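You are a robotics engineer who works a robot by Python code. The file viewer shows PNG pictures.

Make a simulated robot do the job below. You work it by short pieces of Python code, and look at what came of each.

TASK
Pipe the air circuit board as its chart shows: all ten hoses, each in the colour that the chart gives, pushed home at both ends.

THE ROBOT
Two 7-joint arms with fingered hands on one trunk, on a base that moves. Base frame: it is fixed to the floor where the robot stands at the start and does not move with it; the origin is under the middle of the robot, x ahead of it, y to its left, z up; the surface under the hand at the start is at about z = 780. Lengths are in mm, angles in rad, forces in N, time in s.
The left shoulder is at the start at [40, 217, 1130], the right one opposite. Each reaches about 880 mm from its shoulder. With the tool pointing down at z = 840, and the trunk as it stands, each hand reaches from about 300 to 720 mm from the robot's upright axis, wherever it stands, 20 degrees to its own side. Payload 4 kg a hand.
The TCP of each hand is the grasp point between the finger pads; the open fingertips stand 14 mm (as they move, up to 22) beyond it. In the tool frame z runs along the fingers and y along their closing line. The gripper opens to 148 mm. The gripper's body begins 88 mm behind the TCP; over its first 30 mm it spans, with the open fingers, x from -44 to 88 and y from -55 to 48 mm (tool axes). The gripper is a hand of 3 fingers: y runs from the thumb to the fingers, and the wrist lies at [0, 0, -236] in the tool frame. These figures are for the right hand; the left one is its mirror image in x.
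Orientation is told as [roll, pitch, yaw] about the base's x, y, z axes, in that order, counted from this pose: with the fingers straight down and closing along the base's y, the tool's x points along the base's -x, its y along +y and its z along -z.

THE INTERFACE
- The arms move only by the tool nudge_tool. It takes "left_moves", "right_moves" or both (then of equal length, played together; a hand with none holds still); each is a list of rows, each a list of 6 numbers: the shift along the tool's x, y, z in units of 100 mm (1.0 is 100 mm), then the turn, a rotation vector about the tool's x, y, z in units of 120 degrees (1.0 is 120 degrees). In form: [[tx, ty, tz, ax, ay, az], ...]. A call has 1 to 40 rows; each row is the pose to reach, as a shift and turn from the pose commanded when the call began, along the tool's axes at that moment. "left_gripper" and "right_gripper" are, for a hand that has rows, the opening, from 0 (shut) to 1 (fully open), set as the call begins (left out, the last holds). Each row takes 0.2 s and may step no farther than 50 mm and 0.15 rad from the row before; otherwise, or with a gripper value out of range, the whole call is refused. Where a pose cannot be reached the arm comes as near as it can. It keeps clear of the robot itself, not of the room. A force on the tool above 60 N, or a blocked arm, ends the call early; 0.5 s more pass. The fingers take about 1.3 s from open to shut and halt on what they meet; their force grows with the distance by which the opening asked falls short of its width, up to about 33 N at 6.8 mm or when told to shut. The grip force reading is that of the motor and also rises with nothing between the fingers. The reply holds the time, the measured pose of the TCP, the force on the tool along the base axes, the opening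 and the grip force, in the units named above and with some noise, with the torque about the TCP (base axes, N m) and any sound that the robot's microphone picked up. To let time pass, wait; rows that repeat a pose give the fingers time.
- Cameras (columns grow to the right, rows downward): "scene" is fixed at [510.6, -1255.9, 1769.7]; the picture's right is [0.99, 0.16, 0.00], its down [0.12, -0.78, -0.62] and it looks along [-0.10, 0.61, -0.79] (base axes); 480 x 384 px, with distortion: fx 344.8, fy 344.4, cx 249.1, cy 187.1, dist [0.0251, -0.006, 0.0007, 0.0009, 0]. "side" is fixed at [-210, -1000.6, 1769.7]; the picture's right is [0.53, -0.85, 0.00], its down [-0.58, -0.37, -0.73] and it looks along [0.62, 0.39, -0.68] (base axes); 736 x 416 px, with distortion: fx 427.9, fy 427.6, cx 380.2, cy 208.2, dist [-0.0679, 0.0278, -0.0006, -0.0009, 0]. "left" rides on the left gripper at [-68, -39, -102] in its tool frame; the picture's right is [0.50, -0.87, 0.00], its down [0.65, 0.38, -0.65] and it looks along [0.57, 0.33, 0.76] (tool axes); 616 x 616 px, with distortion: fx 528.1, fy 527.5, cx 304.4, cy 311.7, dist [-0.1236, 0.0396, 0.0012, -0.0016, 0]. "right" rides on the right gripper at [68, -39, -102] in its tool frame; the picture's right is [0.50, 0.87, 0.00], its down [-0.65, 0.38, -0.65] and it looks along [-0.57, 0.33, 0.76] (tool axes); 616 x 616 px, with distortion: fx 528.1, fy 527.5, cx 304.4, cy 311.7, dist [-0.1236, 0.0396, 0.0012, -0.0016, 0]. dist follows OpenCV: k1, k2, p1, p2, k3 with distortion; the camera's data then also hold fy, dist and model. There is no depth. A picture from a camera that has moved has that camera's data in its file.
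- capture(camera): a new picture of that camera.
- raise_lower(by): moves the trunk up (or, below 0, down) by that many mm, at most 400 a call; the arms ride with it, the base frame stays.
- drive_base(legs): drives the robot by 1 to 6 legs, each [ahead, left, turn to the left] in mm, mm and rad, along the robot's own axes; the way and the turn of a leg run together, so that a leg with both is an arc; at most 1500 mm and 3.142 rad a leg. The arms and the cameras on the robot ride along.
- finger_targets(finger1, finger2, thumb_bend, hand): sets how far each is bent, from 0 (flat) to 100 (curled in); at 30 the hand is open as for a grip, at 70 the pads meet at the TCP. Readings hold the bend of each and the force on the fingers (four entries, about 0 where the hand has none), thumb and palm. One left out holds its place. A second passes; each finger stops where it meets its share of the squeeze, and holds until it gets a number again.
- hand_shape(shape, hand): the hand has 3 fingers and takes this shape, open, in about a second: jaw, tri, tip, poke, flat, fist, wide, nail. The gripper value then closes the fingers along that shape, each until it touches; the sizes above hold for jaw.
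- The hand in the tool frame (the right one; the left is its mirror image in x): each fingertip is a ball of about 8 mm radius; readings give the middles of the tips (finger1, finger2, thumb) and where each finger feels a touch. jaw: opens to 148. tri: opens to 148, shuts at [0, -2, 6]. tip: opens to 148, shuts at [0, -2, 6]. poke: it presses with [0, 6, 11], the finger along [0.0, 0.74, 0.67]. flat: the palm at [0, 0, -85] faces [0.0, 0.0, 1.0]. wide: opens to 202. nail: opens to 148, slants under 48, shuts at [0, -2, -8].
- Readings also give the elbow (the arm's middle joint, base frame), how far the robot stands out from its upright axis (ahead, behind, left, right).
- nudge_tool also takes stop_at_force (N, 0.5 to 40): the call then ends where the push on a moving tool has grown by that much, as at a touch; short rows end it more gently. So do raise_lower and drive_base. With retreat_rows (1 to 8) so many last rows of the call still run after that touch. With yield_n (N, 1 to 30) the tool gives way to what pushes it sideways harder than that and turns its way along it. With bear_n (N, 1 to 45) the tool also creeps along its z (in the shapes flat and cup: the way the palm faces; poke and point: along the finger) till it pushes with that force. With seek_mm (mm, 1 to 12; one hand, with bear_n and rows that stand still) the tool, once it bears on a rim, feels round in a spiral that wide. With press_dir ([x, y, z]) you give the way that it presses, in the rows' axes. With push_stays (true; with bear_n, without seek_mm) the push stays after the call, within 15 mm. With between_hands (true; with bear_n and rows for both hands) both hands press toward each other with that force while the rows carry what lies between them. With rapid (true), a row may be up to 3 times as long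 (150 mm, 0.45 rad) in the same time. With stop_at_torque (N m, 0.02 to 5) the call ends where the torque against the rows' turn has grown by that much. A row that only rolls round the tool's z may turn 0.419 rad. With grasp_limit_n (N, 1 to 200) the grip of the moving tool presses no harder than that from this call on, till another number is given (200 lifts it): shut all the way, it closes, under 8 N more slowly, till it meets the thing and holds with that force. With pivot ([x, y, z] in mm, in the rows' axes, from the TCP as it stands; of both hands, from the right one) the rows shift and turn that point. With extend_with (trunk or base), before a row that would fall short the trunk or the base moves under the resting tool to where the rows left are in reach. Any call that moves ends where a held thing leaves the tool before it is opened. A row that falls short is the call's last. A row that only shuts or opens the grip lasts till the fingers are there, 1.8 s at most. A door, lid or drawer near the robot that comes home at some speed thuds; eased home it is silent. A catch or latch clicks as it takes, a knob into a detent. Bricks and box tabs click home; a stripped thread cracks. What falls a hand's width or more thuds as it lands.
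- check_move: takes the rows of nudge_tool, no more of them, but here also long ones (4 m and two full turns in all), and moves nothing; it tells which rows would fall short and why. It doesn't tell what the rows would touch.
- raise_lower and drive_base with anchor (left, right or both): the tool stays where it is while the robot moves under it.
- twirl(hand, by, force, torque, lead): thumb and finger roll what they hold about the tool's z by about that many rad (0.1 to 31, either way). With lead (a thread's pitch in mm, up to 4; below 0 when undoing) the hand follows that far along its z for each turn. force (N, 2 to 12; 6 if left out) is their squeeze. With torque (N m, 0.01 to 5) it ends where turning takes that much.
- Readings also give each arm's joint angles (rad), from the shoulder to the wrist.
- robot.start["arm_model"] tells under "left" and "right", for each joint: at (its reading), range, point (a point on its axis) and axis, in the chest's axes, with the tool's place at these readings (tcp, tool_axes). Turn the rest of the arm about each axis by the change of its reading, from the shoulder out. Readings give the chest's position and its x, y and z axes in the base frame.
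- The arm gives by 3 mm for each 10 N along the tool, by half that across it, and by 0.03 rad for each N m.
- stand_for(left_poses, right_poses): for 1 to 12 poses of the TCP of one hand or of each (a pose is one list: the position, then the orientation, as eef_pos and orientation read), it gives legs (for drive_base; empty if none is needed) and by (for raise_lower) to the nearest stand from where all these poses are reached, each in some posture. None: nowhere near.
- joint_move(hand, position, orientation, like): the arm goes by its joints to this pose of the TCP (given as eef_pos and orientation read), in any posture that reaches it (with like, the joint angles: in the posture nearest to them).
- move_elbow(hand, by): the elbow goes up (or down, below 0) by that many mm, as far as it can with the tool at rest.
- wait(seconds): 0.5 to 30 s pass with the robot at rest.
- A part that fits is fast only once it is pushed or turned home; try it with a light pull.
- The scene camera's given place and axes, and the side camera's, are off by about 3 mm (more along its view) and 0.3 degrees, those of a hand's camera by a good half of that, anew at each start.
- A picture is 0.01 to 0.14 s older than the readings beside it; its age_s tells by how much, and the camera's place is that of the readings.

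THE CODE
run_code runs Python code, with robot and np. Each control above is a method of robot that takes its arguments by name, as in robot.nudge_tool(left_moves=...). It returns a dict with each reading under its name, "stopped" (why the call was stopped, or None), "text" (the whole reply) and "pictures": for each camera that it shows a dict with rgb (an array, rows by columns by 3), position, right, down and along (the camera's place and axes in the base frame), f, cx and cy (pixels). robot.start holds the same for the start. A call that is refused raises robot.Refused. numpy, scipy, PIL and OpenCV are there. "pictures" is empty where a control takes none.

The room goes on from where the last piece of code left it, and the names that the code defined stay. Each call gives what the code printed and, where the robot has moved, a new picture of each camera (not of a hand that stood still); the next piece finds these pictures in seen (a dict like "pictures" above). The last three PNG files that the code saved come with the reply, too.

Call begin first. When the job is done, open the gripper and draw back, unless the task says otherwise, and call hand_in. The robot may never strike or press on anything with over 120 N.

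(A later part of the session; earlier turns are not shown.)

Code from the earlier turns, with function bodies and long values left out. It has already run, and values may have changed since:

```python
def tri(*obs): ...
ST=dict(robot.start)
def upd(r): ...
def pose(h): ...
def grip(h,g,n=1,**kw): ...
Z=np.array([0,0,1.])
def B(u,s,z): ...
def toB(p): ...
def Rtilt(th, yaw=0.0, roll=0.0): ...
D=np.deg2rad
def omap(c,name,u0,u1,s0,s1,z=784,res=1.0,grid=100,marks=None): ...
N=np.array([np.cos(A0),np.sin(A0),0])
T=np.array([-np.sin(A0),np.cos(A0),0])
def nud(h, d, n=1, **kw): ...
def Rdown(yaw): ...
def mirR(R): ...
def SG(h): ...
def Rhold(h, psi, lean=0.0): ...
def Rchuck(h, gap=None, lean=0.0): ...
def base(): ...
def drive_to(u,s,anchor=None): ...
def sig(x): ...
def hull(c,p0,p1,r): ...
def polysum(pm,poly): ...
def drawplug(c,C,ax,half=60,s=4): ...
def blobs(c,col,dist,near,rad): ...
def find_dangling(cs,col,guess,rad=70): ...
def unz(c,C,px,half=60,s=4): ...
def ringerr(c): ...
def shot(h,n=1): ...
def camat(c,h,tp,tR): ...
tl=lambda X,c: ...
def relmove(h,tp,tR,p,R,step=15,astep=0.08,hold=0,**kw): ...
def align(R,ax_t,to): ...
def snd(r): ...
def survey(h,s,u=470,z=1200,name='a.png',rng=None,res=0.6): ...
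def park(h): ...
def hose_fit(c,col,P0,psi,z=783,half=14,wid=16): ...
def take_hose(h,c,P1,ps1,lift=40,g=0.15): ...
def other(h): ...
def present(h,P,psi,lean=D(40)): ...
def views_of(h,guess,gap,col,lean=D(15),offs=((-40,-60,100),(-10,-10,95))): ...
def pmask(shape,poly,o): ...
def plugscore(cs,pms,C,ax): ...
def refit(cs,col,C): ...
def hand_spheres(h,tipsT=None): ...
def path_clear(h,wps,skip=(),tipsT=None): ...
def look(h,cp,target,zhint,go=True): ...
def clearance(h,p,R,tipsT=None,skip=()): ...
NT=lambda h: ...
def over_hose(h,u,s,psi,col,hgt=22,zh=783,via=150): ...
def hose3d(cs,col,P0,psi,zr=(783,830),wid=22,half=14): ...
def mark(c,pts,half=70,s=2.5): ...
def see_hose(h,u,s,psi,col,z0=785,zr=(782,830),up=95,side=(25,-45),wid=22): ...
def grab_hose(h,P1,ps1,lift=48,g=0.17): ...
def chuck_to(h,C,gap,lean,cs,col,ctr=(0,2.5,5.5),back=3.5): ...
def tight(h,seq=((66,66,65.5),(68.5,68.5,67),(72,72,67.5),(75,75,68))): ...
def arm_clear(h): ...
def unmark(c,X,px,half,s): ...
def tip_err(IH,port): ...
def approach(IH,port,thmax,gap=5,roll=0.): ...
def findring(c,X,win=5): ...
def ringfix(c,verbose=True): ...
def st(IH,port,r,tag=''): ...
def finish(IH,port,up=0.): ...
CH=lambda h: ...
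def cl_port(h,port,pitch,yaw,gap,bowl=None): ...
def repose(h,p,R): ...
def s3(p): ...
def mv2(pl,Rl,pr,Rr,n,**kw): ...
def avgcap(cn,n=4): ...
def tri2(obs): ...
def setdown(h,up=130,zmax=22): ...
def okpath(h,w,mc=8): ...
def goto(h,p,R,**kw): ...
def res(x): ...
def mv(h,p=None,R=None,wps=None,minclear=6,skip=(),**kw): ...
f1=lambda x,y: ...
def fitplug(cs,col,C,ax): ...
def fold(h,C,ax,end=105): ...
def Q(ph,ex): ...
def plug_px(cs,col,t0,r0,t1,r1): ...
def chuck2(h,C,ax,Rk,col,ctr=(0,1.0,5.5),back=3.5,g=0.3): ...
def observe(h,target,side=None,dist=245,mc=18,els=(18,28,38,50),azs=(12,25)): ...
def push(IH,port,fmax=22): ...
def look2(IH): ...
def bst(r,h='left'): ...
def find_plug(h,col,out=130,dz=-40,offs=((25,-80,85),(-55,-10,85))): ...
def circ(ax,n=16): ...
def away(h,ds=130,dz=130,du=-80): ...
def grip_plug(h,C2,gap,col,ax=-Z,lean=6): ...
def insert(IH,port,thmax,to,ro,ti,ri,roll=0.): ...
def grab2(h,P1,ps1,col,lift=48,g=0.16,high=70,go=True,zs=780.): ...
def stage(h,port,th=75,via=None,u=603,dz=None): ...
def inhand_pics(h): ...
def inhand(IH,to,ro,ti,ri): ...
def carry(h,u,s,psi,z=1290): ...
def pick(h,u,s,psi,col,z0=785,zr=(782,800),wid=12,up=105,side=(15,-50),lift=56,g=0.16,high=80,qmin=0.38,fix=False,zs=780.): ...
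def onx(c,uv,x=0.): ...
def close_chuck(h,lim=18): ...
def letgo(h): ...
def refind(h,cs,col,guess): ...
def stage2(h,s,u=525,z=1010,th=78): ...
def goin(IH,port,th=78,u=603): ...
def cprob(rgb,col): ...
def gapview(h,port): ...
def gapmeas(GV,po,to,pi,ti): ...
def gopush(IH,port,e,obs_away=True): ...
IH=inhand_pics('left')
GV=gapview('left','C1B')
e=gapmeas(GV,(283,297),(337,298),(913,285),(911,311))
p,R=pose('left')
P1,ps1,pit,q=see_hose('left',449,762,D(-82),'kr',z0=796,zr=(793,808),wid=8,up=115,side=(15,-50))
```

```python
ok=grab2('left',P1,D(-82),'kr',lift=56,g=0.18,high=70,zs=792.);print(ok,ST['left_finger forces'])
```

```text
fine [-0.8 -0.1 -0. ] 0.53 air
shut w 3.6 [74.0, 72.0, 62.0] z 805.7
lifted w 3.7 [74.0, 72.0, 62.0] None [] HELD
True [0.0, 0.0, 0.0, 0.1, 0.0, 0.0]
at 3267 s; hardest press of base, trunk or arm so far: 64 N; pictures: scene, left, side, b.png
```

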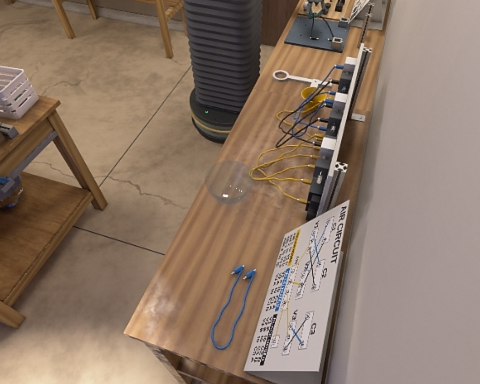

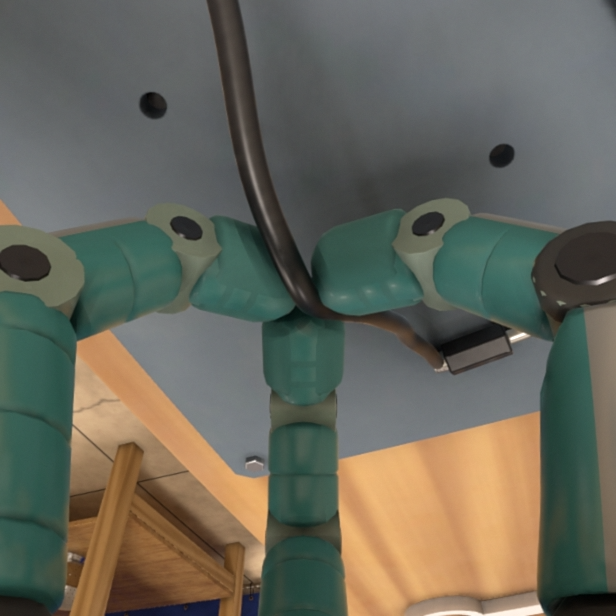

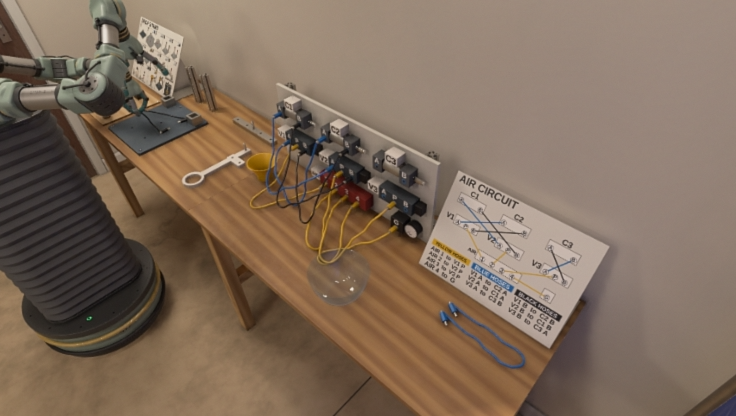

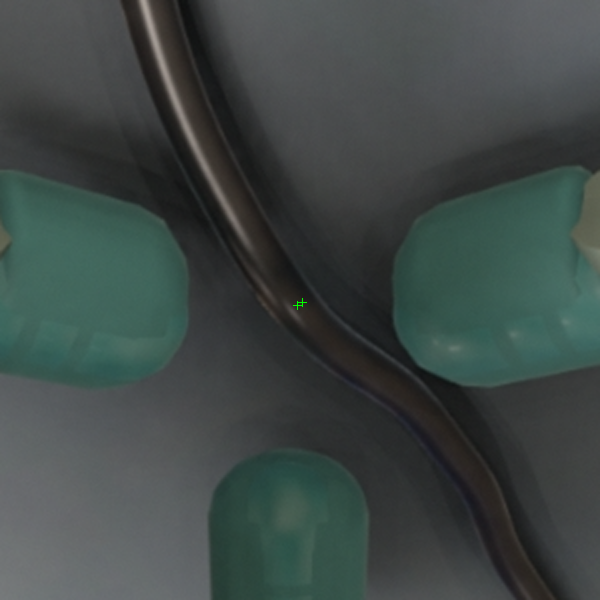

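```python
nud('left',-56*Z,7);grip('left',0.25,5);nud('left',40*Z,5);nud('left',90*Z,5)
c=survey('left',760,u=480,z=1150,name=None)
omap(c,'c.png',330,660,580,900,z=795,res=0.5,grid=50)
goto('left',B(540,820,975),Rhold('left',D(-68)))
P1,ps1,pit,q=see_hose('left',549,786,D(-68),'kr',z0=796,zr=(793,815),wid=10,up=125,side=(15,-50))
```

```text
hose [549.  786.  786.6] psi -69 pitch -5 q 0.55
at 3288 s; hardest press of base, trunk or arm so far: 64 N; pictures: scene, left, side, c.png, a.png
```

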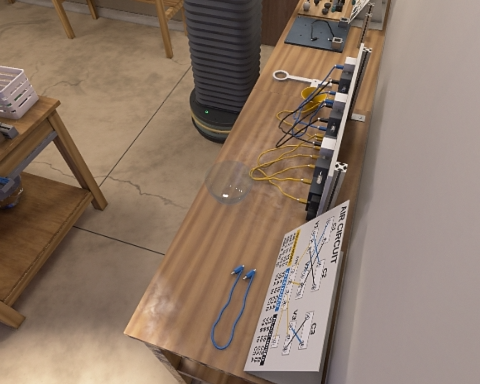

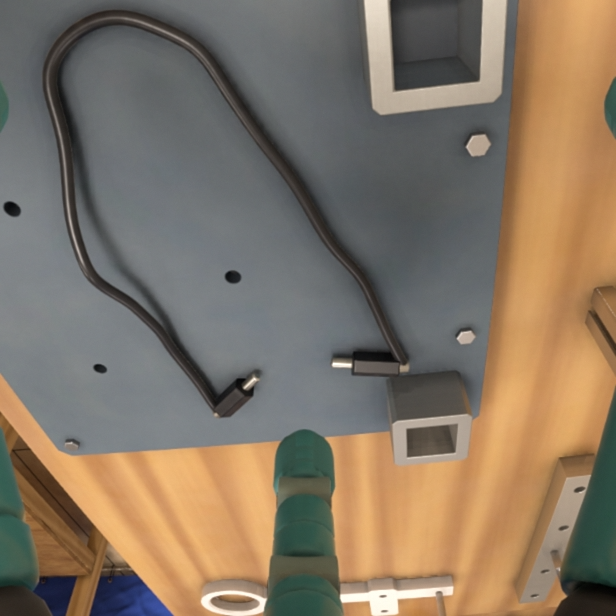

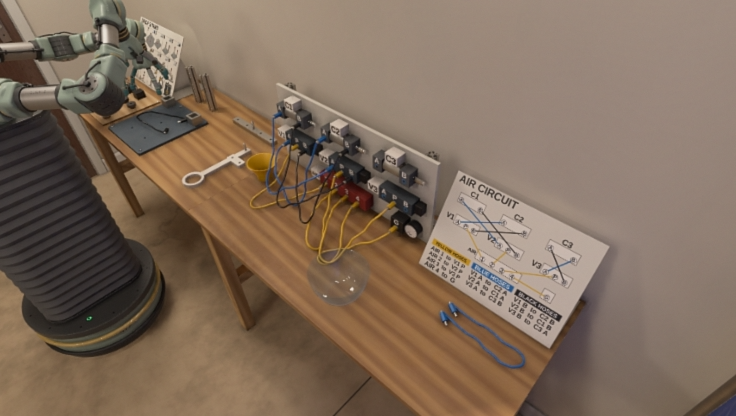

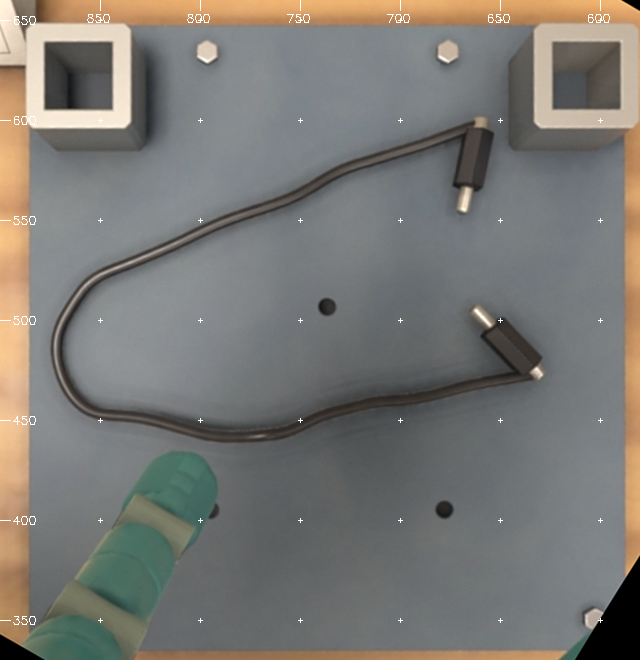

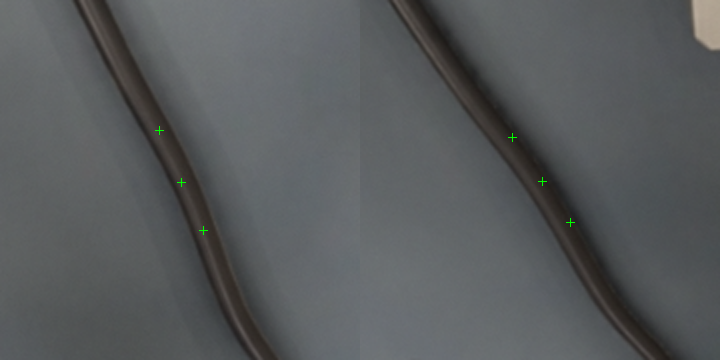

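```python
P1=B(548.5,786,795)
print(clearance('left',B(548.5,786,792),Rhold('left',D(-69)),skip=('table',)))
ok=grab2('left',P1,D(-69),'kr',lift=56,g=0.16,high=90,zs=792.);print(ok,ST['left_finger forces'])
```

```text
('sock2', -1.8)
fine [ 2.6  1.  -0. ] 0.5 
shut w 3.4 [74.0, 73.0, 63.0] z 793.4
lifted w 2.7 [74.0, 73.0, 63.0] None [] HELD
True [0.0, 0.0, 0.1, 0.0, 0.1, 0.1]
at 3302 s; hardest press of base, trunk or arm so far: 64 N; pictures: scene, left, side, b.png
```

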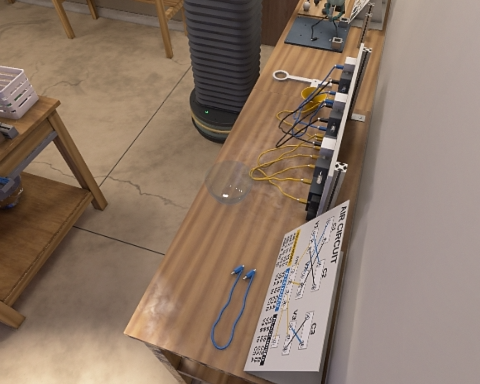

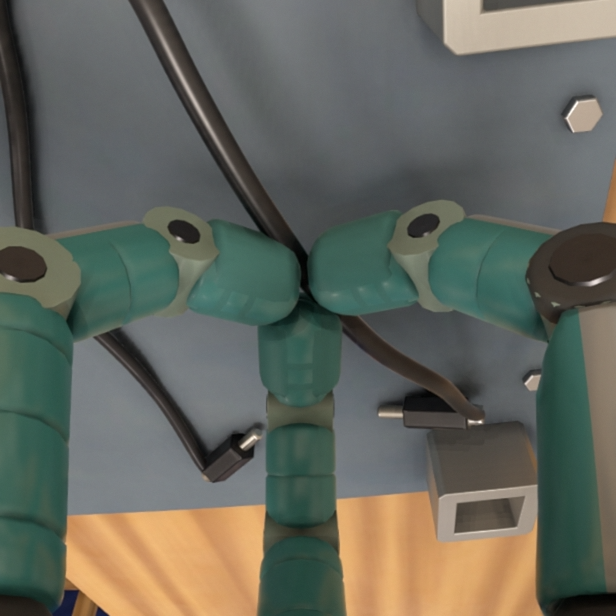

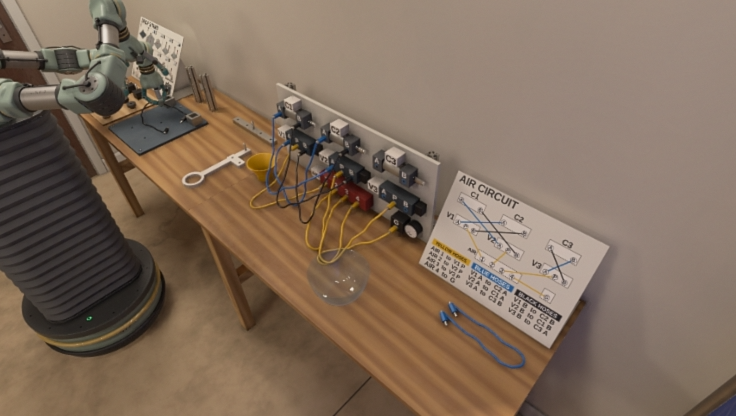

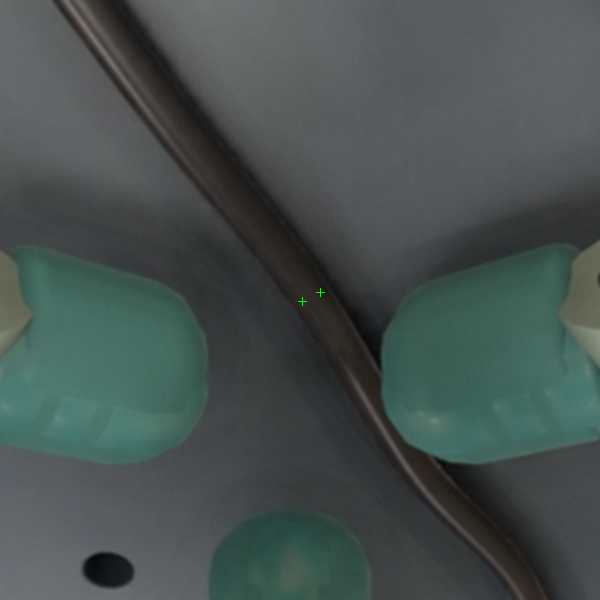

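```python
carry('left',450,760,-80,z=1290)
print(toB(pose('right')[0]));arm_clear('right')
drive_to(-62,-580)
arm_clear('right')
pr=B(340,-1010,1260);Rr=Rchuck('right',D(100),D(15))
goto('right',pr,Rr);arm_clear('right')
mv('left',wps=[(B(450,-770,1290),Rhold('left',D(-85),D(35)))],step=15,astep=0.06)
upd(robot.wait(seconds=1))
```

```text
carry [ 447.  759. 1291.] [65.0, 702.3, 1324.6] [74.0, 73.0, 63.0]
[ 404.784  447.09  1253.2  ]
wrist [ 375.  394. 1481.] elbow [ 214.  204. 1346.] {'table': 542, 'funnel': 531, 'bowl': 724, 'post1': 612, 'post2': 682, 'sock1': 659, 'sock2': 764} [1.6, 0.967, -1.061, 1.911, 2.608, -2.264, -0.784]
base (array([ -68.931, -565.958]), np.float64(0.0035458027728771935)) None
wrist [ 361. -880. 1482.] elbow [  200. -1066.  1351.] {'table': 557, 'funnel': 1091, 'bowl': 643, 'post1': 1613, 'post2': 1744, 'sock1': 1571, 'sock2': 1793} [1.602, 0.967, -1.061, 1.913, 2.608, -2.264, -0.782]
wrist [  349. -1069.  1489.] elbow [   85. -1122.  1408.] {'table': 631, 'funnel': 1255, 'bowl': 757, 'post1': 1795, 'post2': 1927, 'sock1': 1747, 'sock2': 1973} [2.302, 1.264, -1.986, 1.593, 2.868, -2.258, -0.545]
at 3327 s; hardest press of base, trunk or arm so far: 64 N; pictures: scene, right, left, side
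```

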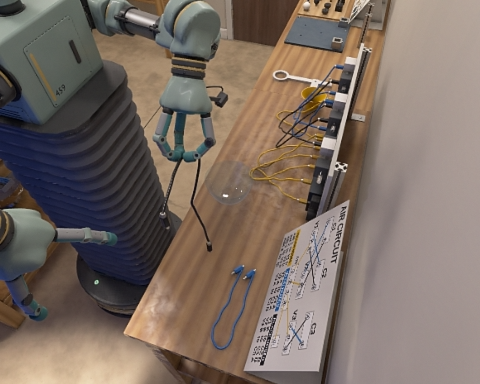

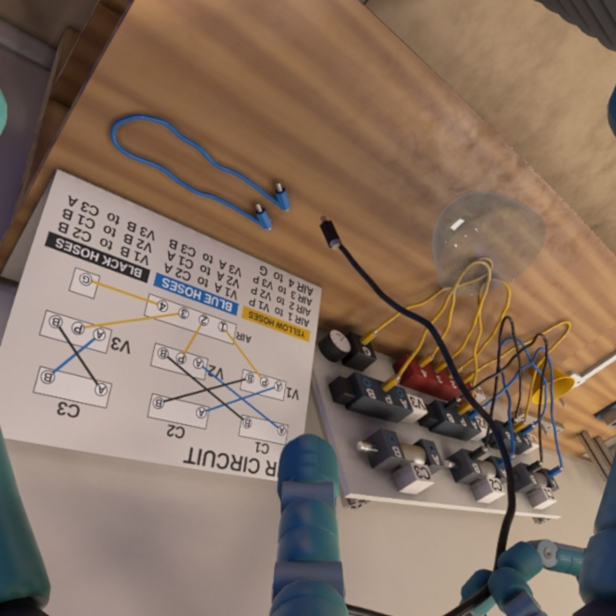

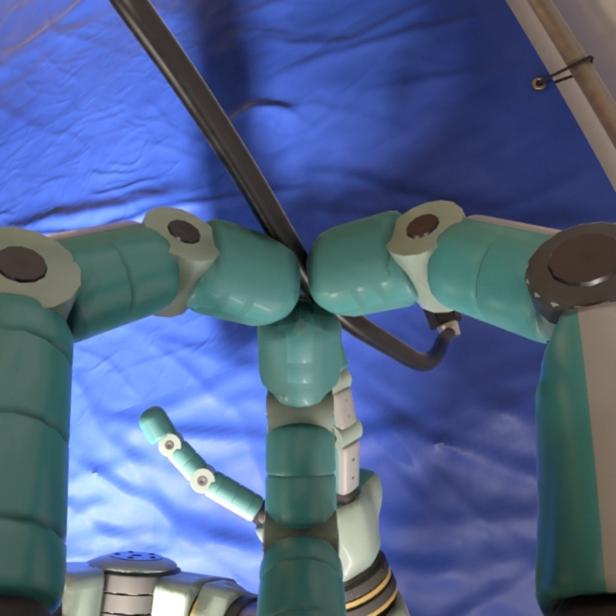

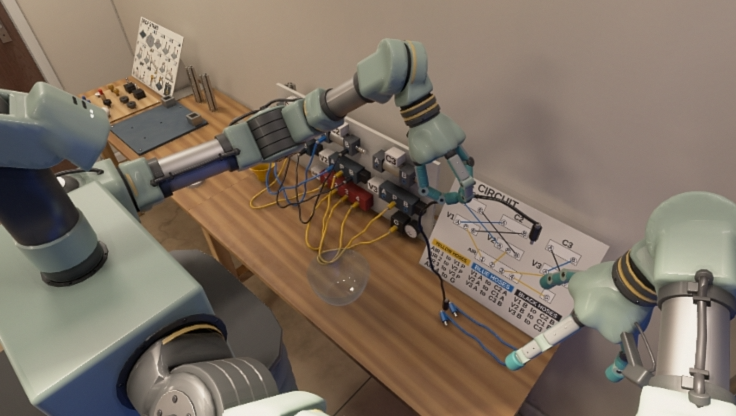

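```python
X,e=tri((seen['scene'],(210,253)),(shot('right'),(323,215)));print(toB(X),e)
upd(robot.raise_lower(by=float(1200-ST['chest position'][2])))
Xb=toB(X);du=np.clip(440-Xb[0],-40,40);ds=np.clip(-800-Xb[1],-20,40)
mv('left',B(450+du,-770+ds,1290-(Xb[2]-790)),Rhold('left',D(-85),D(35)),step=12)
present('left',B(460,-620,1000),D(-85))
mv('right',B(400,-900,1110),Rchuck('right',D(100),D(15)));arm_clear('right')
upd(robot.wait(seconds=0.5))
cs,C,C2,ax,gap=find_plug('right','kd',out=130,dz=-35);arm_clear('right')
```

```text
[ 471.608 -771.133  922.893] [3.4, 3.4]
wrist [ 412. -960. 1338.] elbow [  157. -1077.  1303.] {'table': 484, 'funnel': 1080, 'bowl': 571, 'post1': 1642, 'post2': 1777, 'sock1': 1586, 'sock2': 1817} [2.131, 1.03, -1.937, 1.62, 2.716, -1.918, -0.552]
plug [ 490.7 -744.   993.5] q 0.79
free fit [ 490.8 -744.   993.7] [ 0.028  0.034 -0.999] 0.8 gap 103 out 128
wrist [ 425. -821. 1279.] elbow [  223. -1023.  1302.] {'table': 454, 'funnel': 930, 'bowl': 440, 'post1': 1495, 'post2': 1630, 'sock1': 1436, 'sock2': 1667} [2.0, 0.796, -1.937, 1.777, 2.473, -1.511, -0.335]
at 3345 s; hardest press of base, trunk or arm so far: 64 N; pictures: scene, right, left, side, a.png
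```

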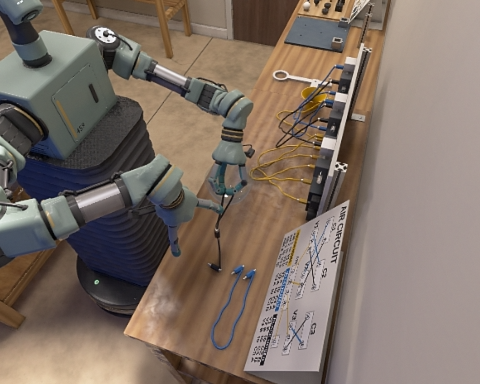

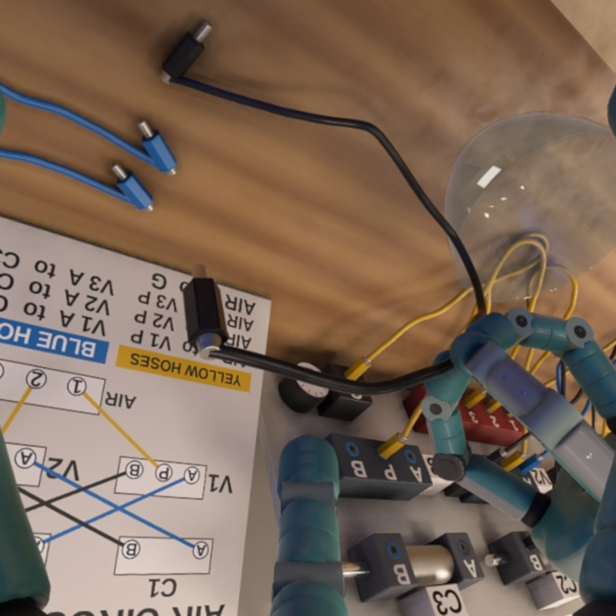

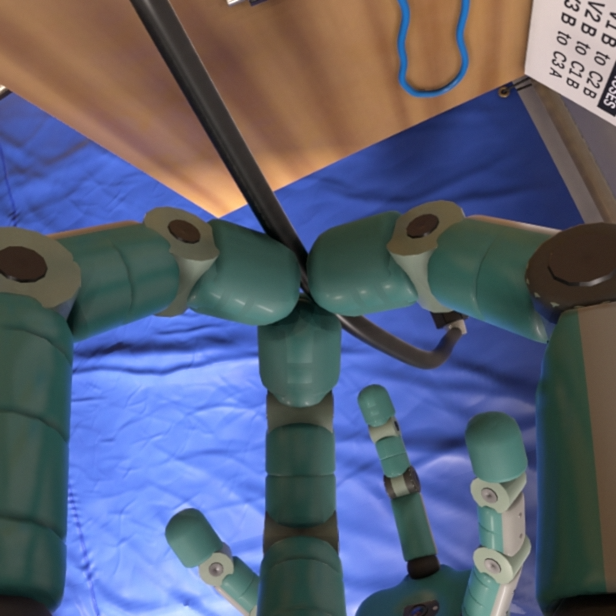

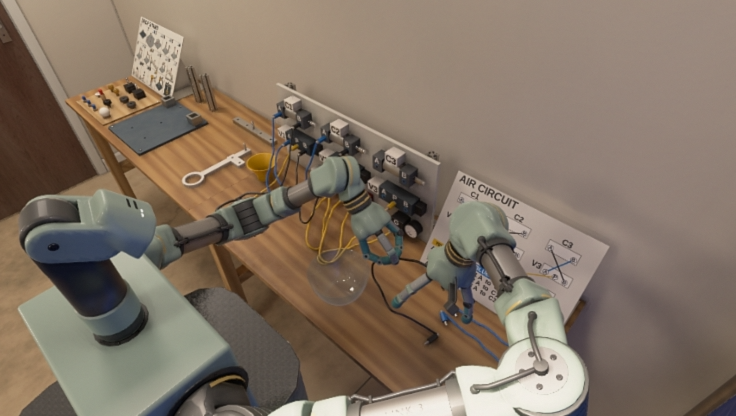

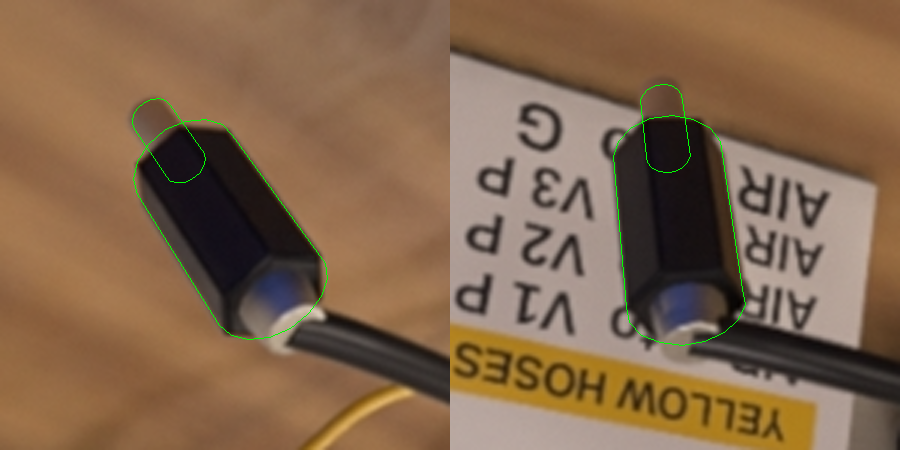

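```python
p,R=pose('right');mv('right',p+25*Z-10*T,R)
ok=grip_plug('right',C2,gap,'kd',lean=7);print(ok)
assert ok
mv('left',B(420,-380,1130),Rhold('left',D(-85),D(20)))
p,R=pose('right');mv('right',B(510,-690,1010),R,step=15)
drive_to(-62,-410,anchor='right')
stage('right','V3B',th=72,via=-620)
```

```text
near shift [ 0.3 -0.3] 0.84
4 [3.7, 3.5, 0.1, 0.0, 3.5, 0.1] 10.5
[15.0, 14.8, 0.1, 0.0, 14.8, 0.0] [[10.3, 6.1, 5.4], [-10.9, 5.2, 5.6], [0.4, -11.0, 5.3]] 11.3
held 11.3 [15.3, 16.0, 0.0, 0.0, 15.4, 0.1]
True
base (array([ -65.746, -409.972]), np.float64(0.006545802772877196)) None
wrist [ 379. -475. 1016.] elbow [ 314. -735. 1108.] {'table': 191, 'funnel': 533, 'bowl': 98, 'post1': 1144, 'post2': 1278, 'sock1': 1050, 'sock2': 1285} [1.332, 0.389, -1.833, 1.761, 0.463, -1.646, -0.827]
at 3383 s; hardest press of base, trunk or arm so far: 64 N; pictures: scene, right, left, side, c.png, b.png
```

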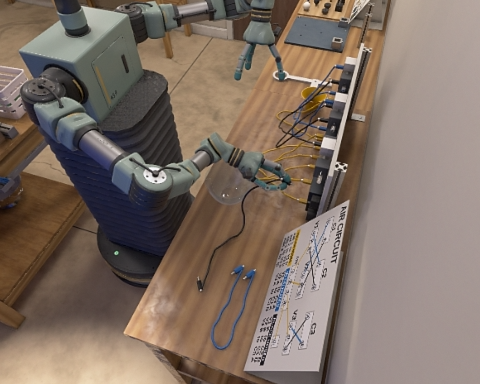

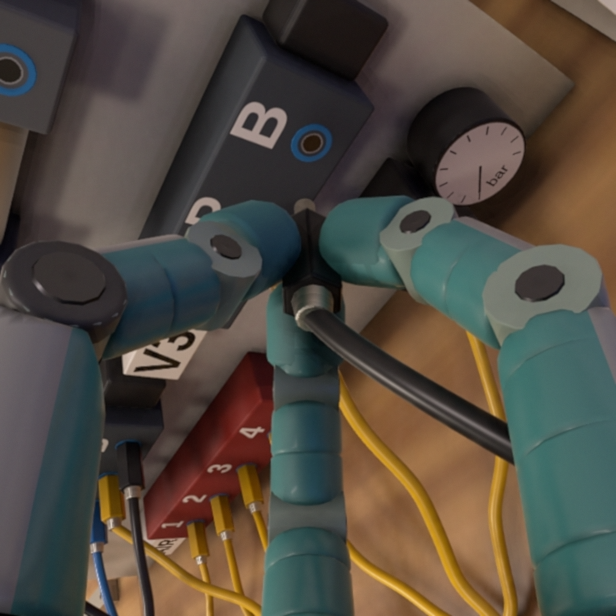

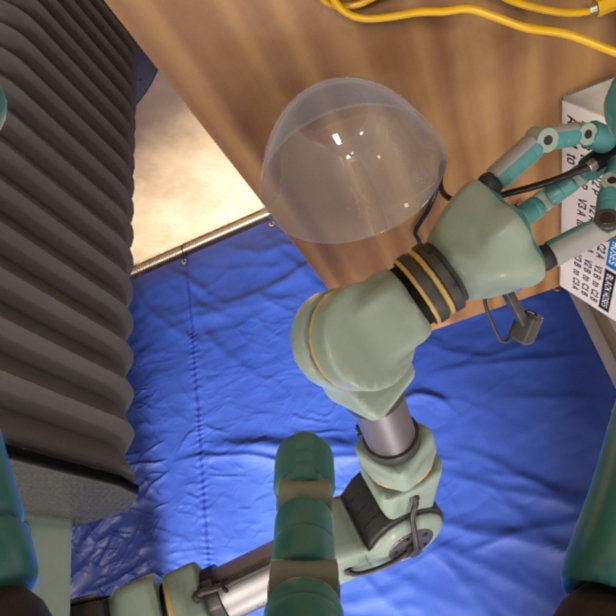

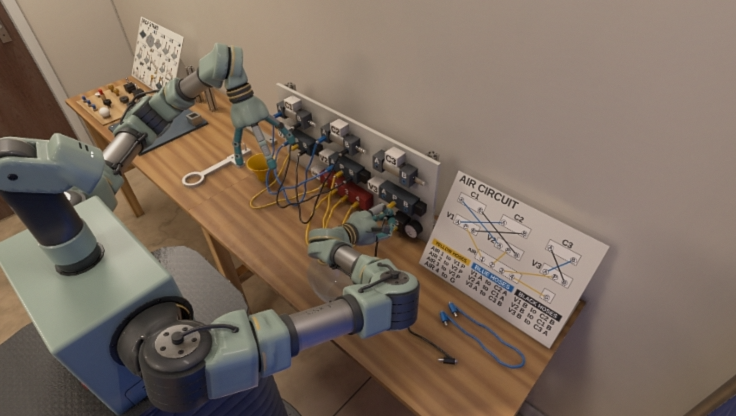

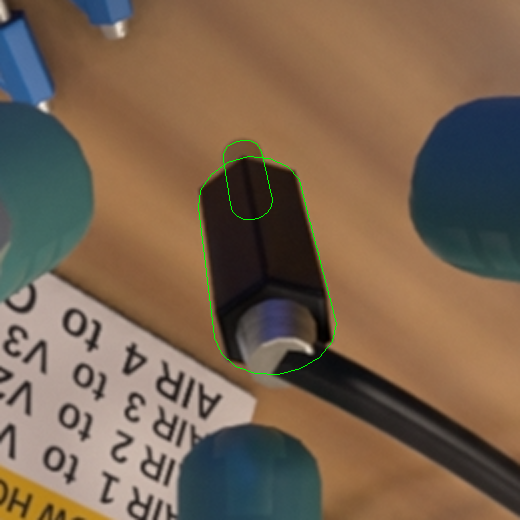

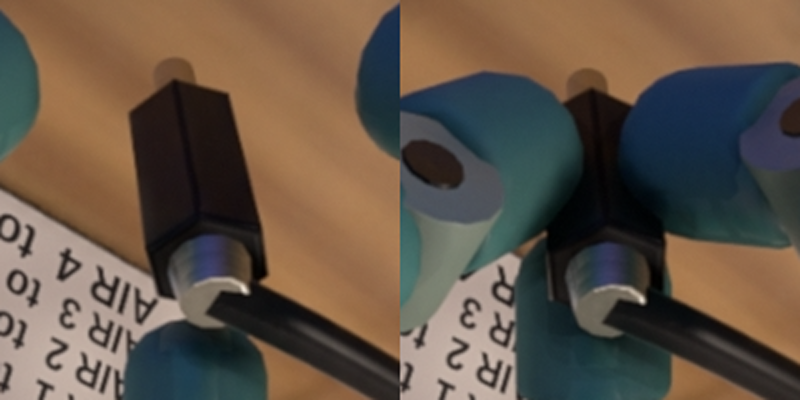

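```python
observe('left',pose('right')[0]+10*N,els=(32,40,48),azs=(22,30))
IH=inhand_pics('right')
```

```text
no observer pose
at 3383 s; hardest press of base, trunk or arm so far: 64 N; pictures: a.png
```

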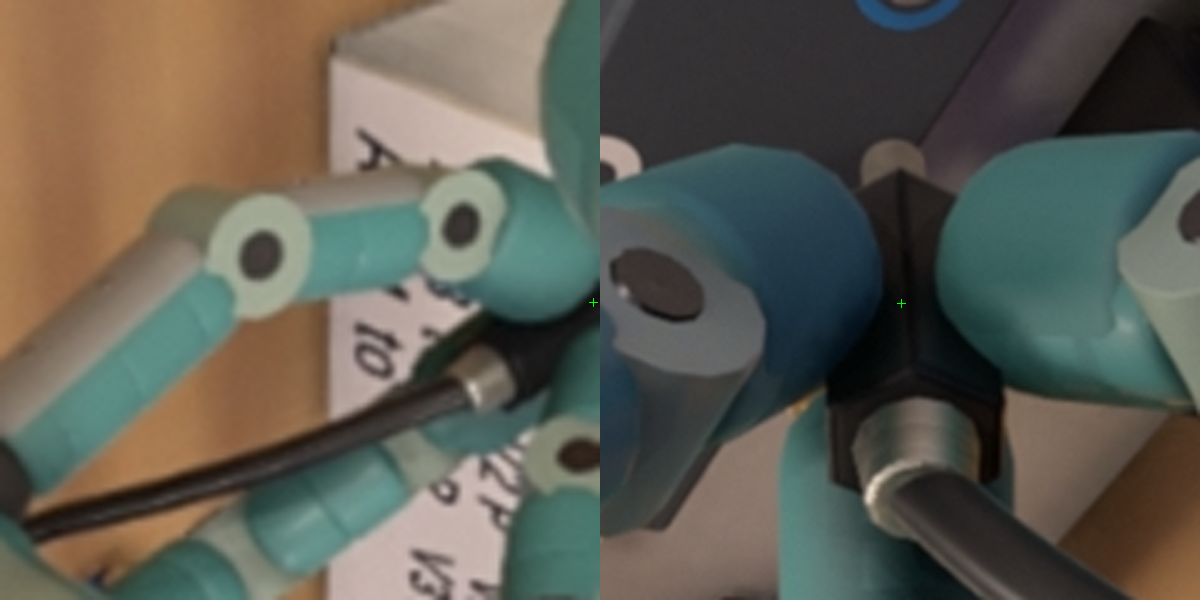

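```python
ok=observe('left',pose('right')[0]+10*N,els=(30,24,36,45),azs=(12,17),mc=15)
if ok: IH=inhand_pics('right')
```

```text
observer el 30 az 12 [ 592. -374.  995.]
wrist [ 579. -300. 1219.] elbow [ 339. -164. 1159.] {'table': 324, 'funnel': 373, 'bowl': 302, 'post1': 872, 'post2': 999, 'sock1': 799, 'sock2': 1018} [1.417, 0.143, -1.031, 0.885, 1.967, -1.962, -1.11]
at 3386 s; hardest press of base, trunk or arm so far: 64 N; pictures: scene, left, side, a.png
```

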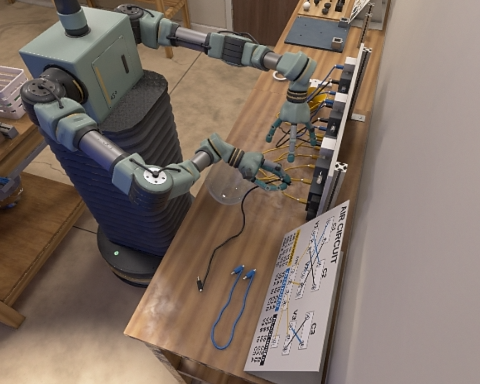

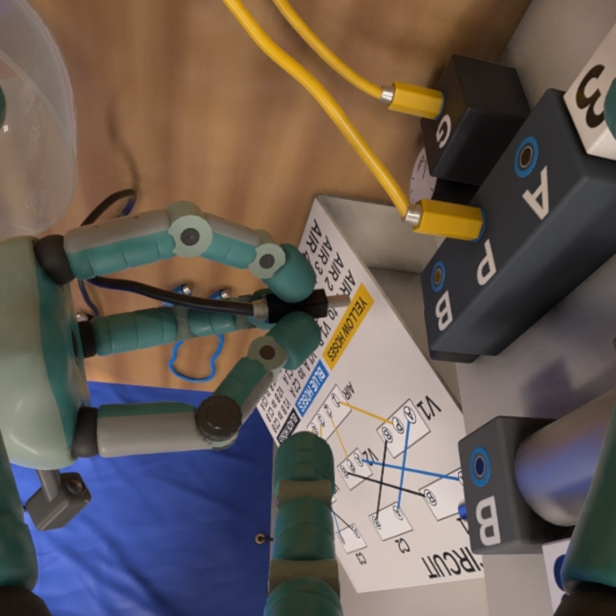

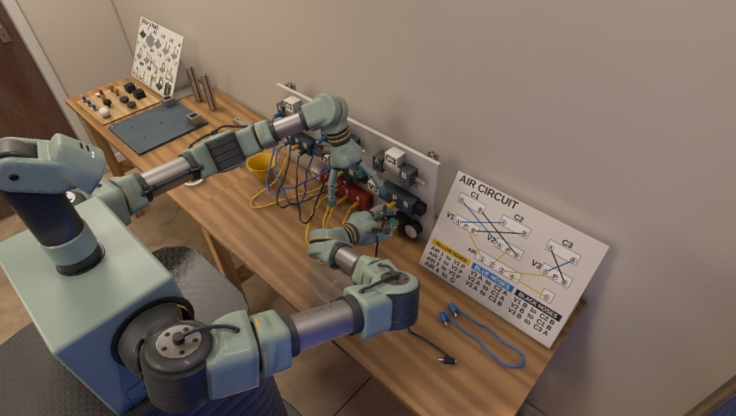

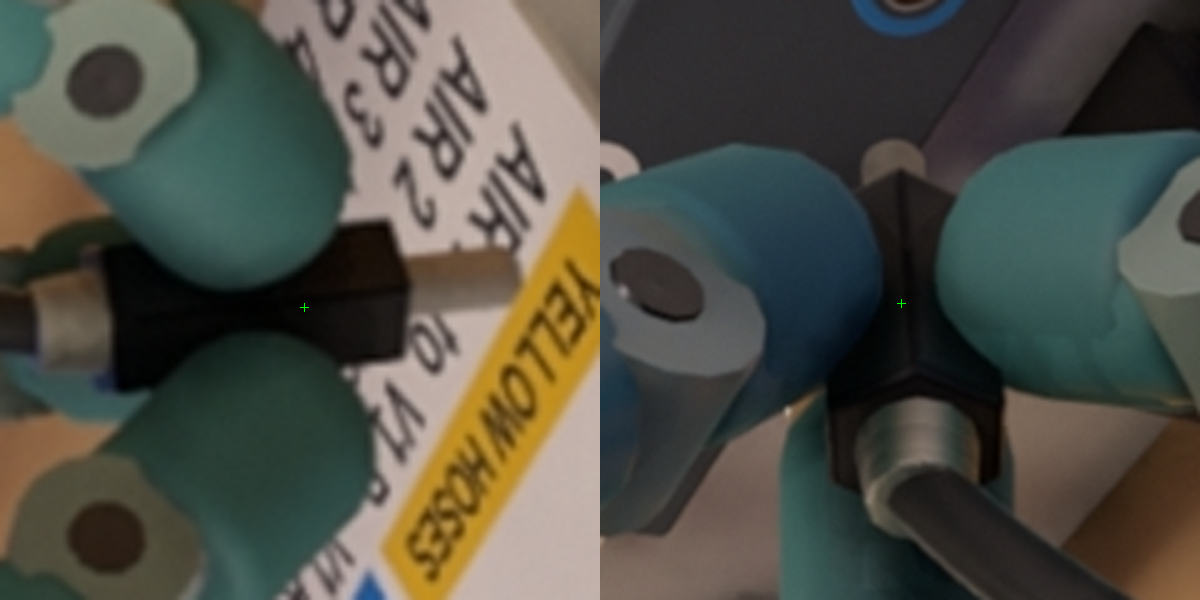

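```python
inhand(IH,(514,276),(35,324),(894,163),(918,500))
approach(IH,'V3B',D(80))
p,R=pose('right');print([clearance('right',p+d*N,R,skip=('board','plugs','chart')) for d in (0,17)])
GV=gapview('right','V3B')
```

```text
left ['C3B', 'V3A', 'V3B'] shift [ 0.4 -1.2 -0.3] rms 0.3
  right ['V3B'] shift [-0.5  0.2 -0.8] rms 0.1
tip [ 0.8 -1.3 34.4] rear [  0.1   1.3 -12.3] len 46.8 err 0.17 0.09 ax [ 0.015 -0.057  0.998]
plug pitch down 6.7 clear ('plugs', 14.5) ('board', 4.7)
  right ['V3A'] shift [ 0.5 -0.8 -0.7] rms 0.13
tip-port [-5.7 -1.2  0.6]
  right ['V3A', 'V3B'] shift [ 0.1 -0.1 -0.6] rms 0.21
tip-port [-5.1  1.4 -0.8]
wrist [ 412. -479.  960.] elbow [ 316. -712. 1091.] {'table': 135, 'funnel': 514, 'bowl': 42, 'post1': 1138, 'post2': 1273, 'sock1': 1039, 'sock2': 1277} [1.283, 0.319, -1.915, 1.511, 0.192, -1.478, -0.733]
[('hand', 27.8), ('hand', 30.5)]
at 3391 s; hardest press of base, trunk or arm so far: 64 N; pictures: scene, right, side, a.png
```

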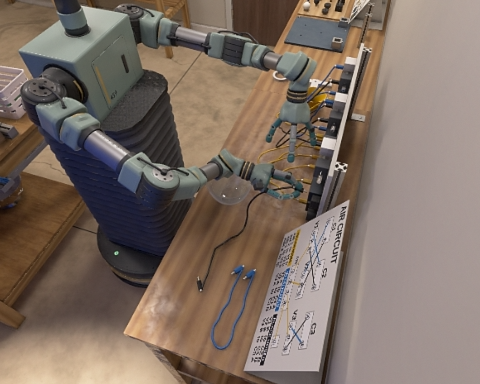

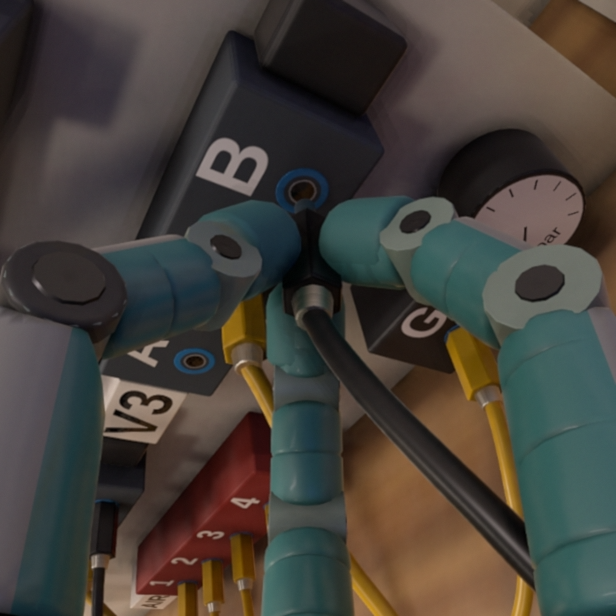

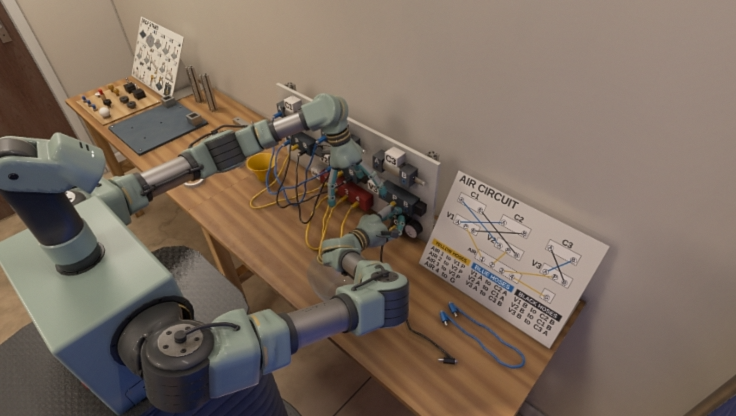

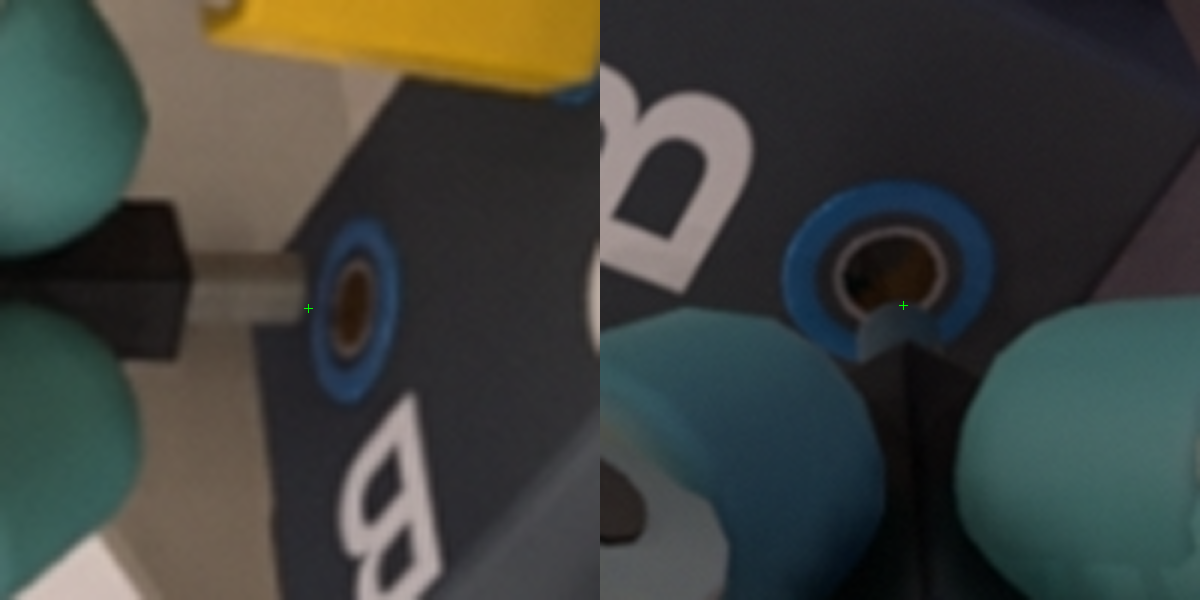

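```python
e=gapmeas(GV,(354,310),(303,288),(890,273),(899,337))
print(gopush(IH,'V3B',e))
```

```text
tip-port direct [-5.4  1.6 -0.6] [0.23, 0.23] [0.03, 0.03]
enter [0.6 0.6 1.3] F [-1.  -0.1 -0.3] ff [15.6, 15.9, 15.8]  
level [ 2.9  0.2 -0.4] F [-2.5 -0.8  1.8] ff [15.7, 15.9, 16.9]  
level [ 4.6 -0.4 -1.4] F [-3.7 -0.9  3.4] ff [15.5, 16.0, 18.5]  
push [ 6.3 -0.1 -0.5] F [-6.2 -0.8  2.6] ff [15.8, 16.3, 18.7]  
push [ 7.1  1.1 -0.7] F [-6.1 -0.2  2.5] ff [16.3, 16.5, 18.4]  
push [ 7.5  1.1 -1.4] F [-7.7  0.3  2.1] ff [16.6, 16.7, 18.7]  
push [10.   1.5 -1.1] F [-9.2 -0.5  2.6] ff [17.1, 17.0, 19.5]  
push [ 8.7  2.2 -0.9] F [-12.1  -0.7   2.8] ff [17.9, 17.5, 19.9]  
push [12.9  1.3 -1.4] F [-9.1 -1.4  1.5] ff [17.9, 17.4, 19.2] snap 
True
unload [12.8  1.3 -1.2] F [-0.4 -1.  -0.4] ff [17.6, 17.0, 16.8]  
pull [11.3  1.5 -1.7] F [ 5.1 -0.6 -1.3] ff [16.2, 16.1, 14.6]  
HELD

True
at 3407 s; hardest press of base, trunk or arm so far: 64 N; pictures: scene, right, left, side, a.png
```

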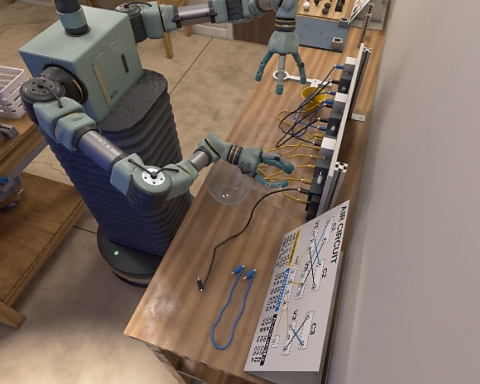

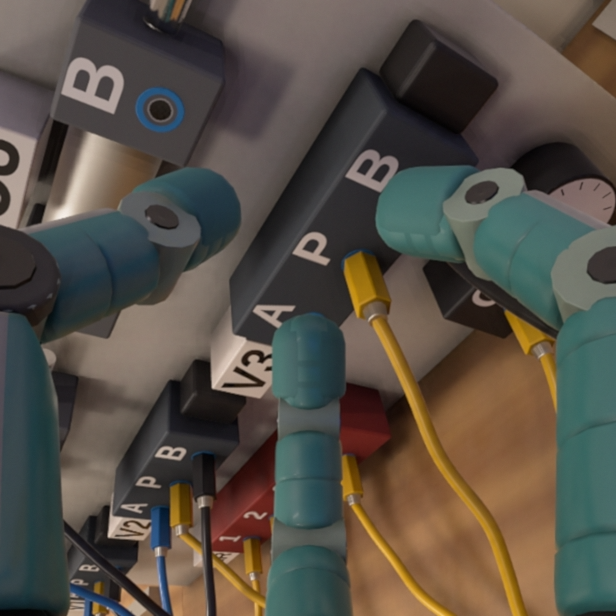

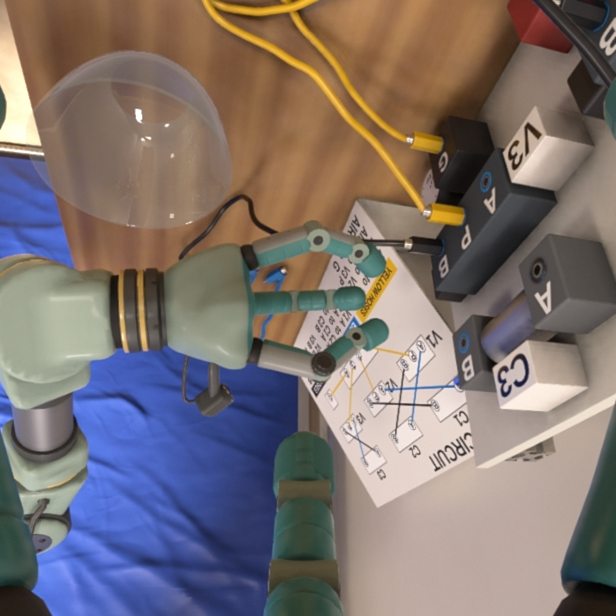

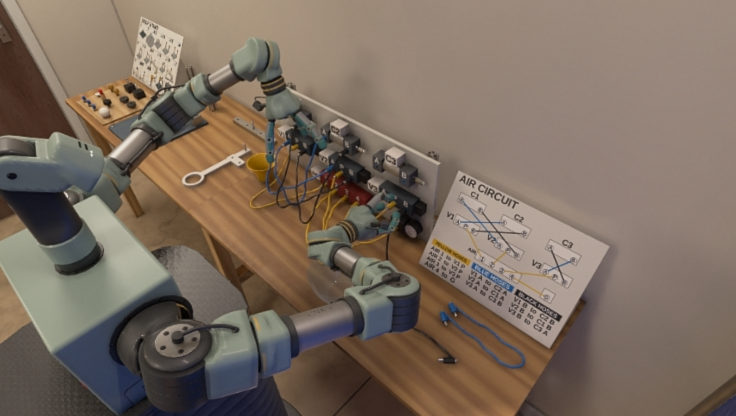

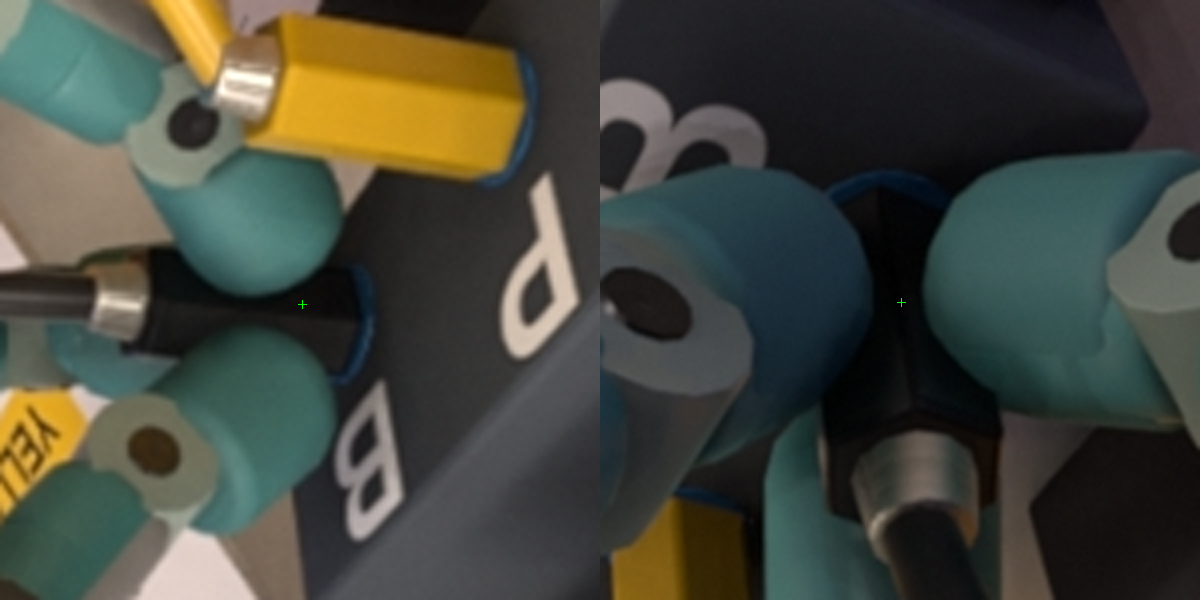

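```python
p,R=pose('right');mv('right',p-60*N+40*Z,R)
mv('right',B(490,-520,1100),Rtilt(D(45)))
goto('left',B(400,-150,1140),Rchuck('left',D(-100),D(15)))
goto('right',B(430,-600,1120),Rhold('right',D(70),D(10)))
drive_to(-62,-600)
c=survey('right',-740,u=470,z=1230,rng=(-1000,-400),res=0.6);arm_clear('right')
```

```text
base (array([ -63.199, -597.038]), np.float64(0.0115458027728772)) None
wrist [ 341. -814. 1275.] elbow [  266. -1025.  1108.] {'table': 272, 'funnel': 939, 'bowl': 435, 'post1': 1507, 'post2': 1640, 'sock1': 1441, 'sock2': 1671} [1.187, 0.668, -0.73, 2.154, 1.772, -2.054, -2.878]
at 3423 s; hardest press of base, trunk or arm so far: 64 N; pictures: scene, right, left, side, a.png
```

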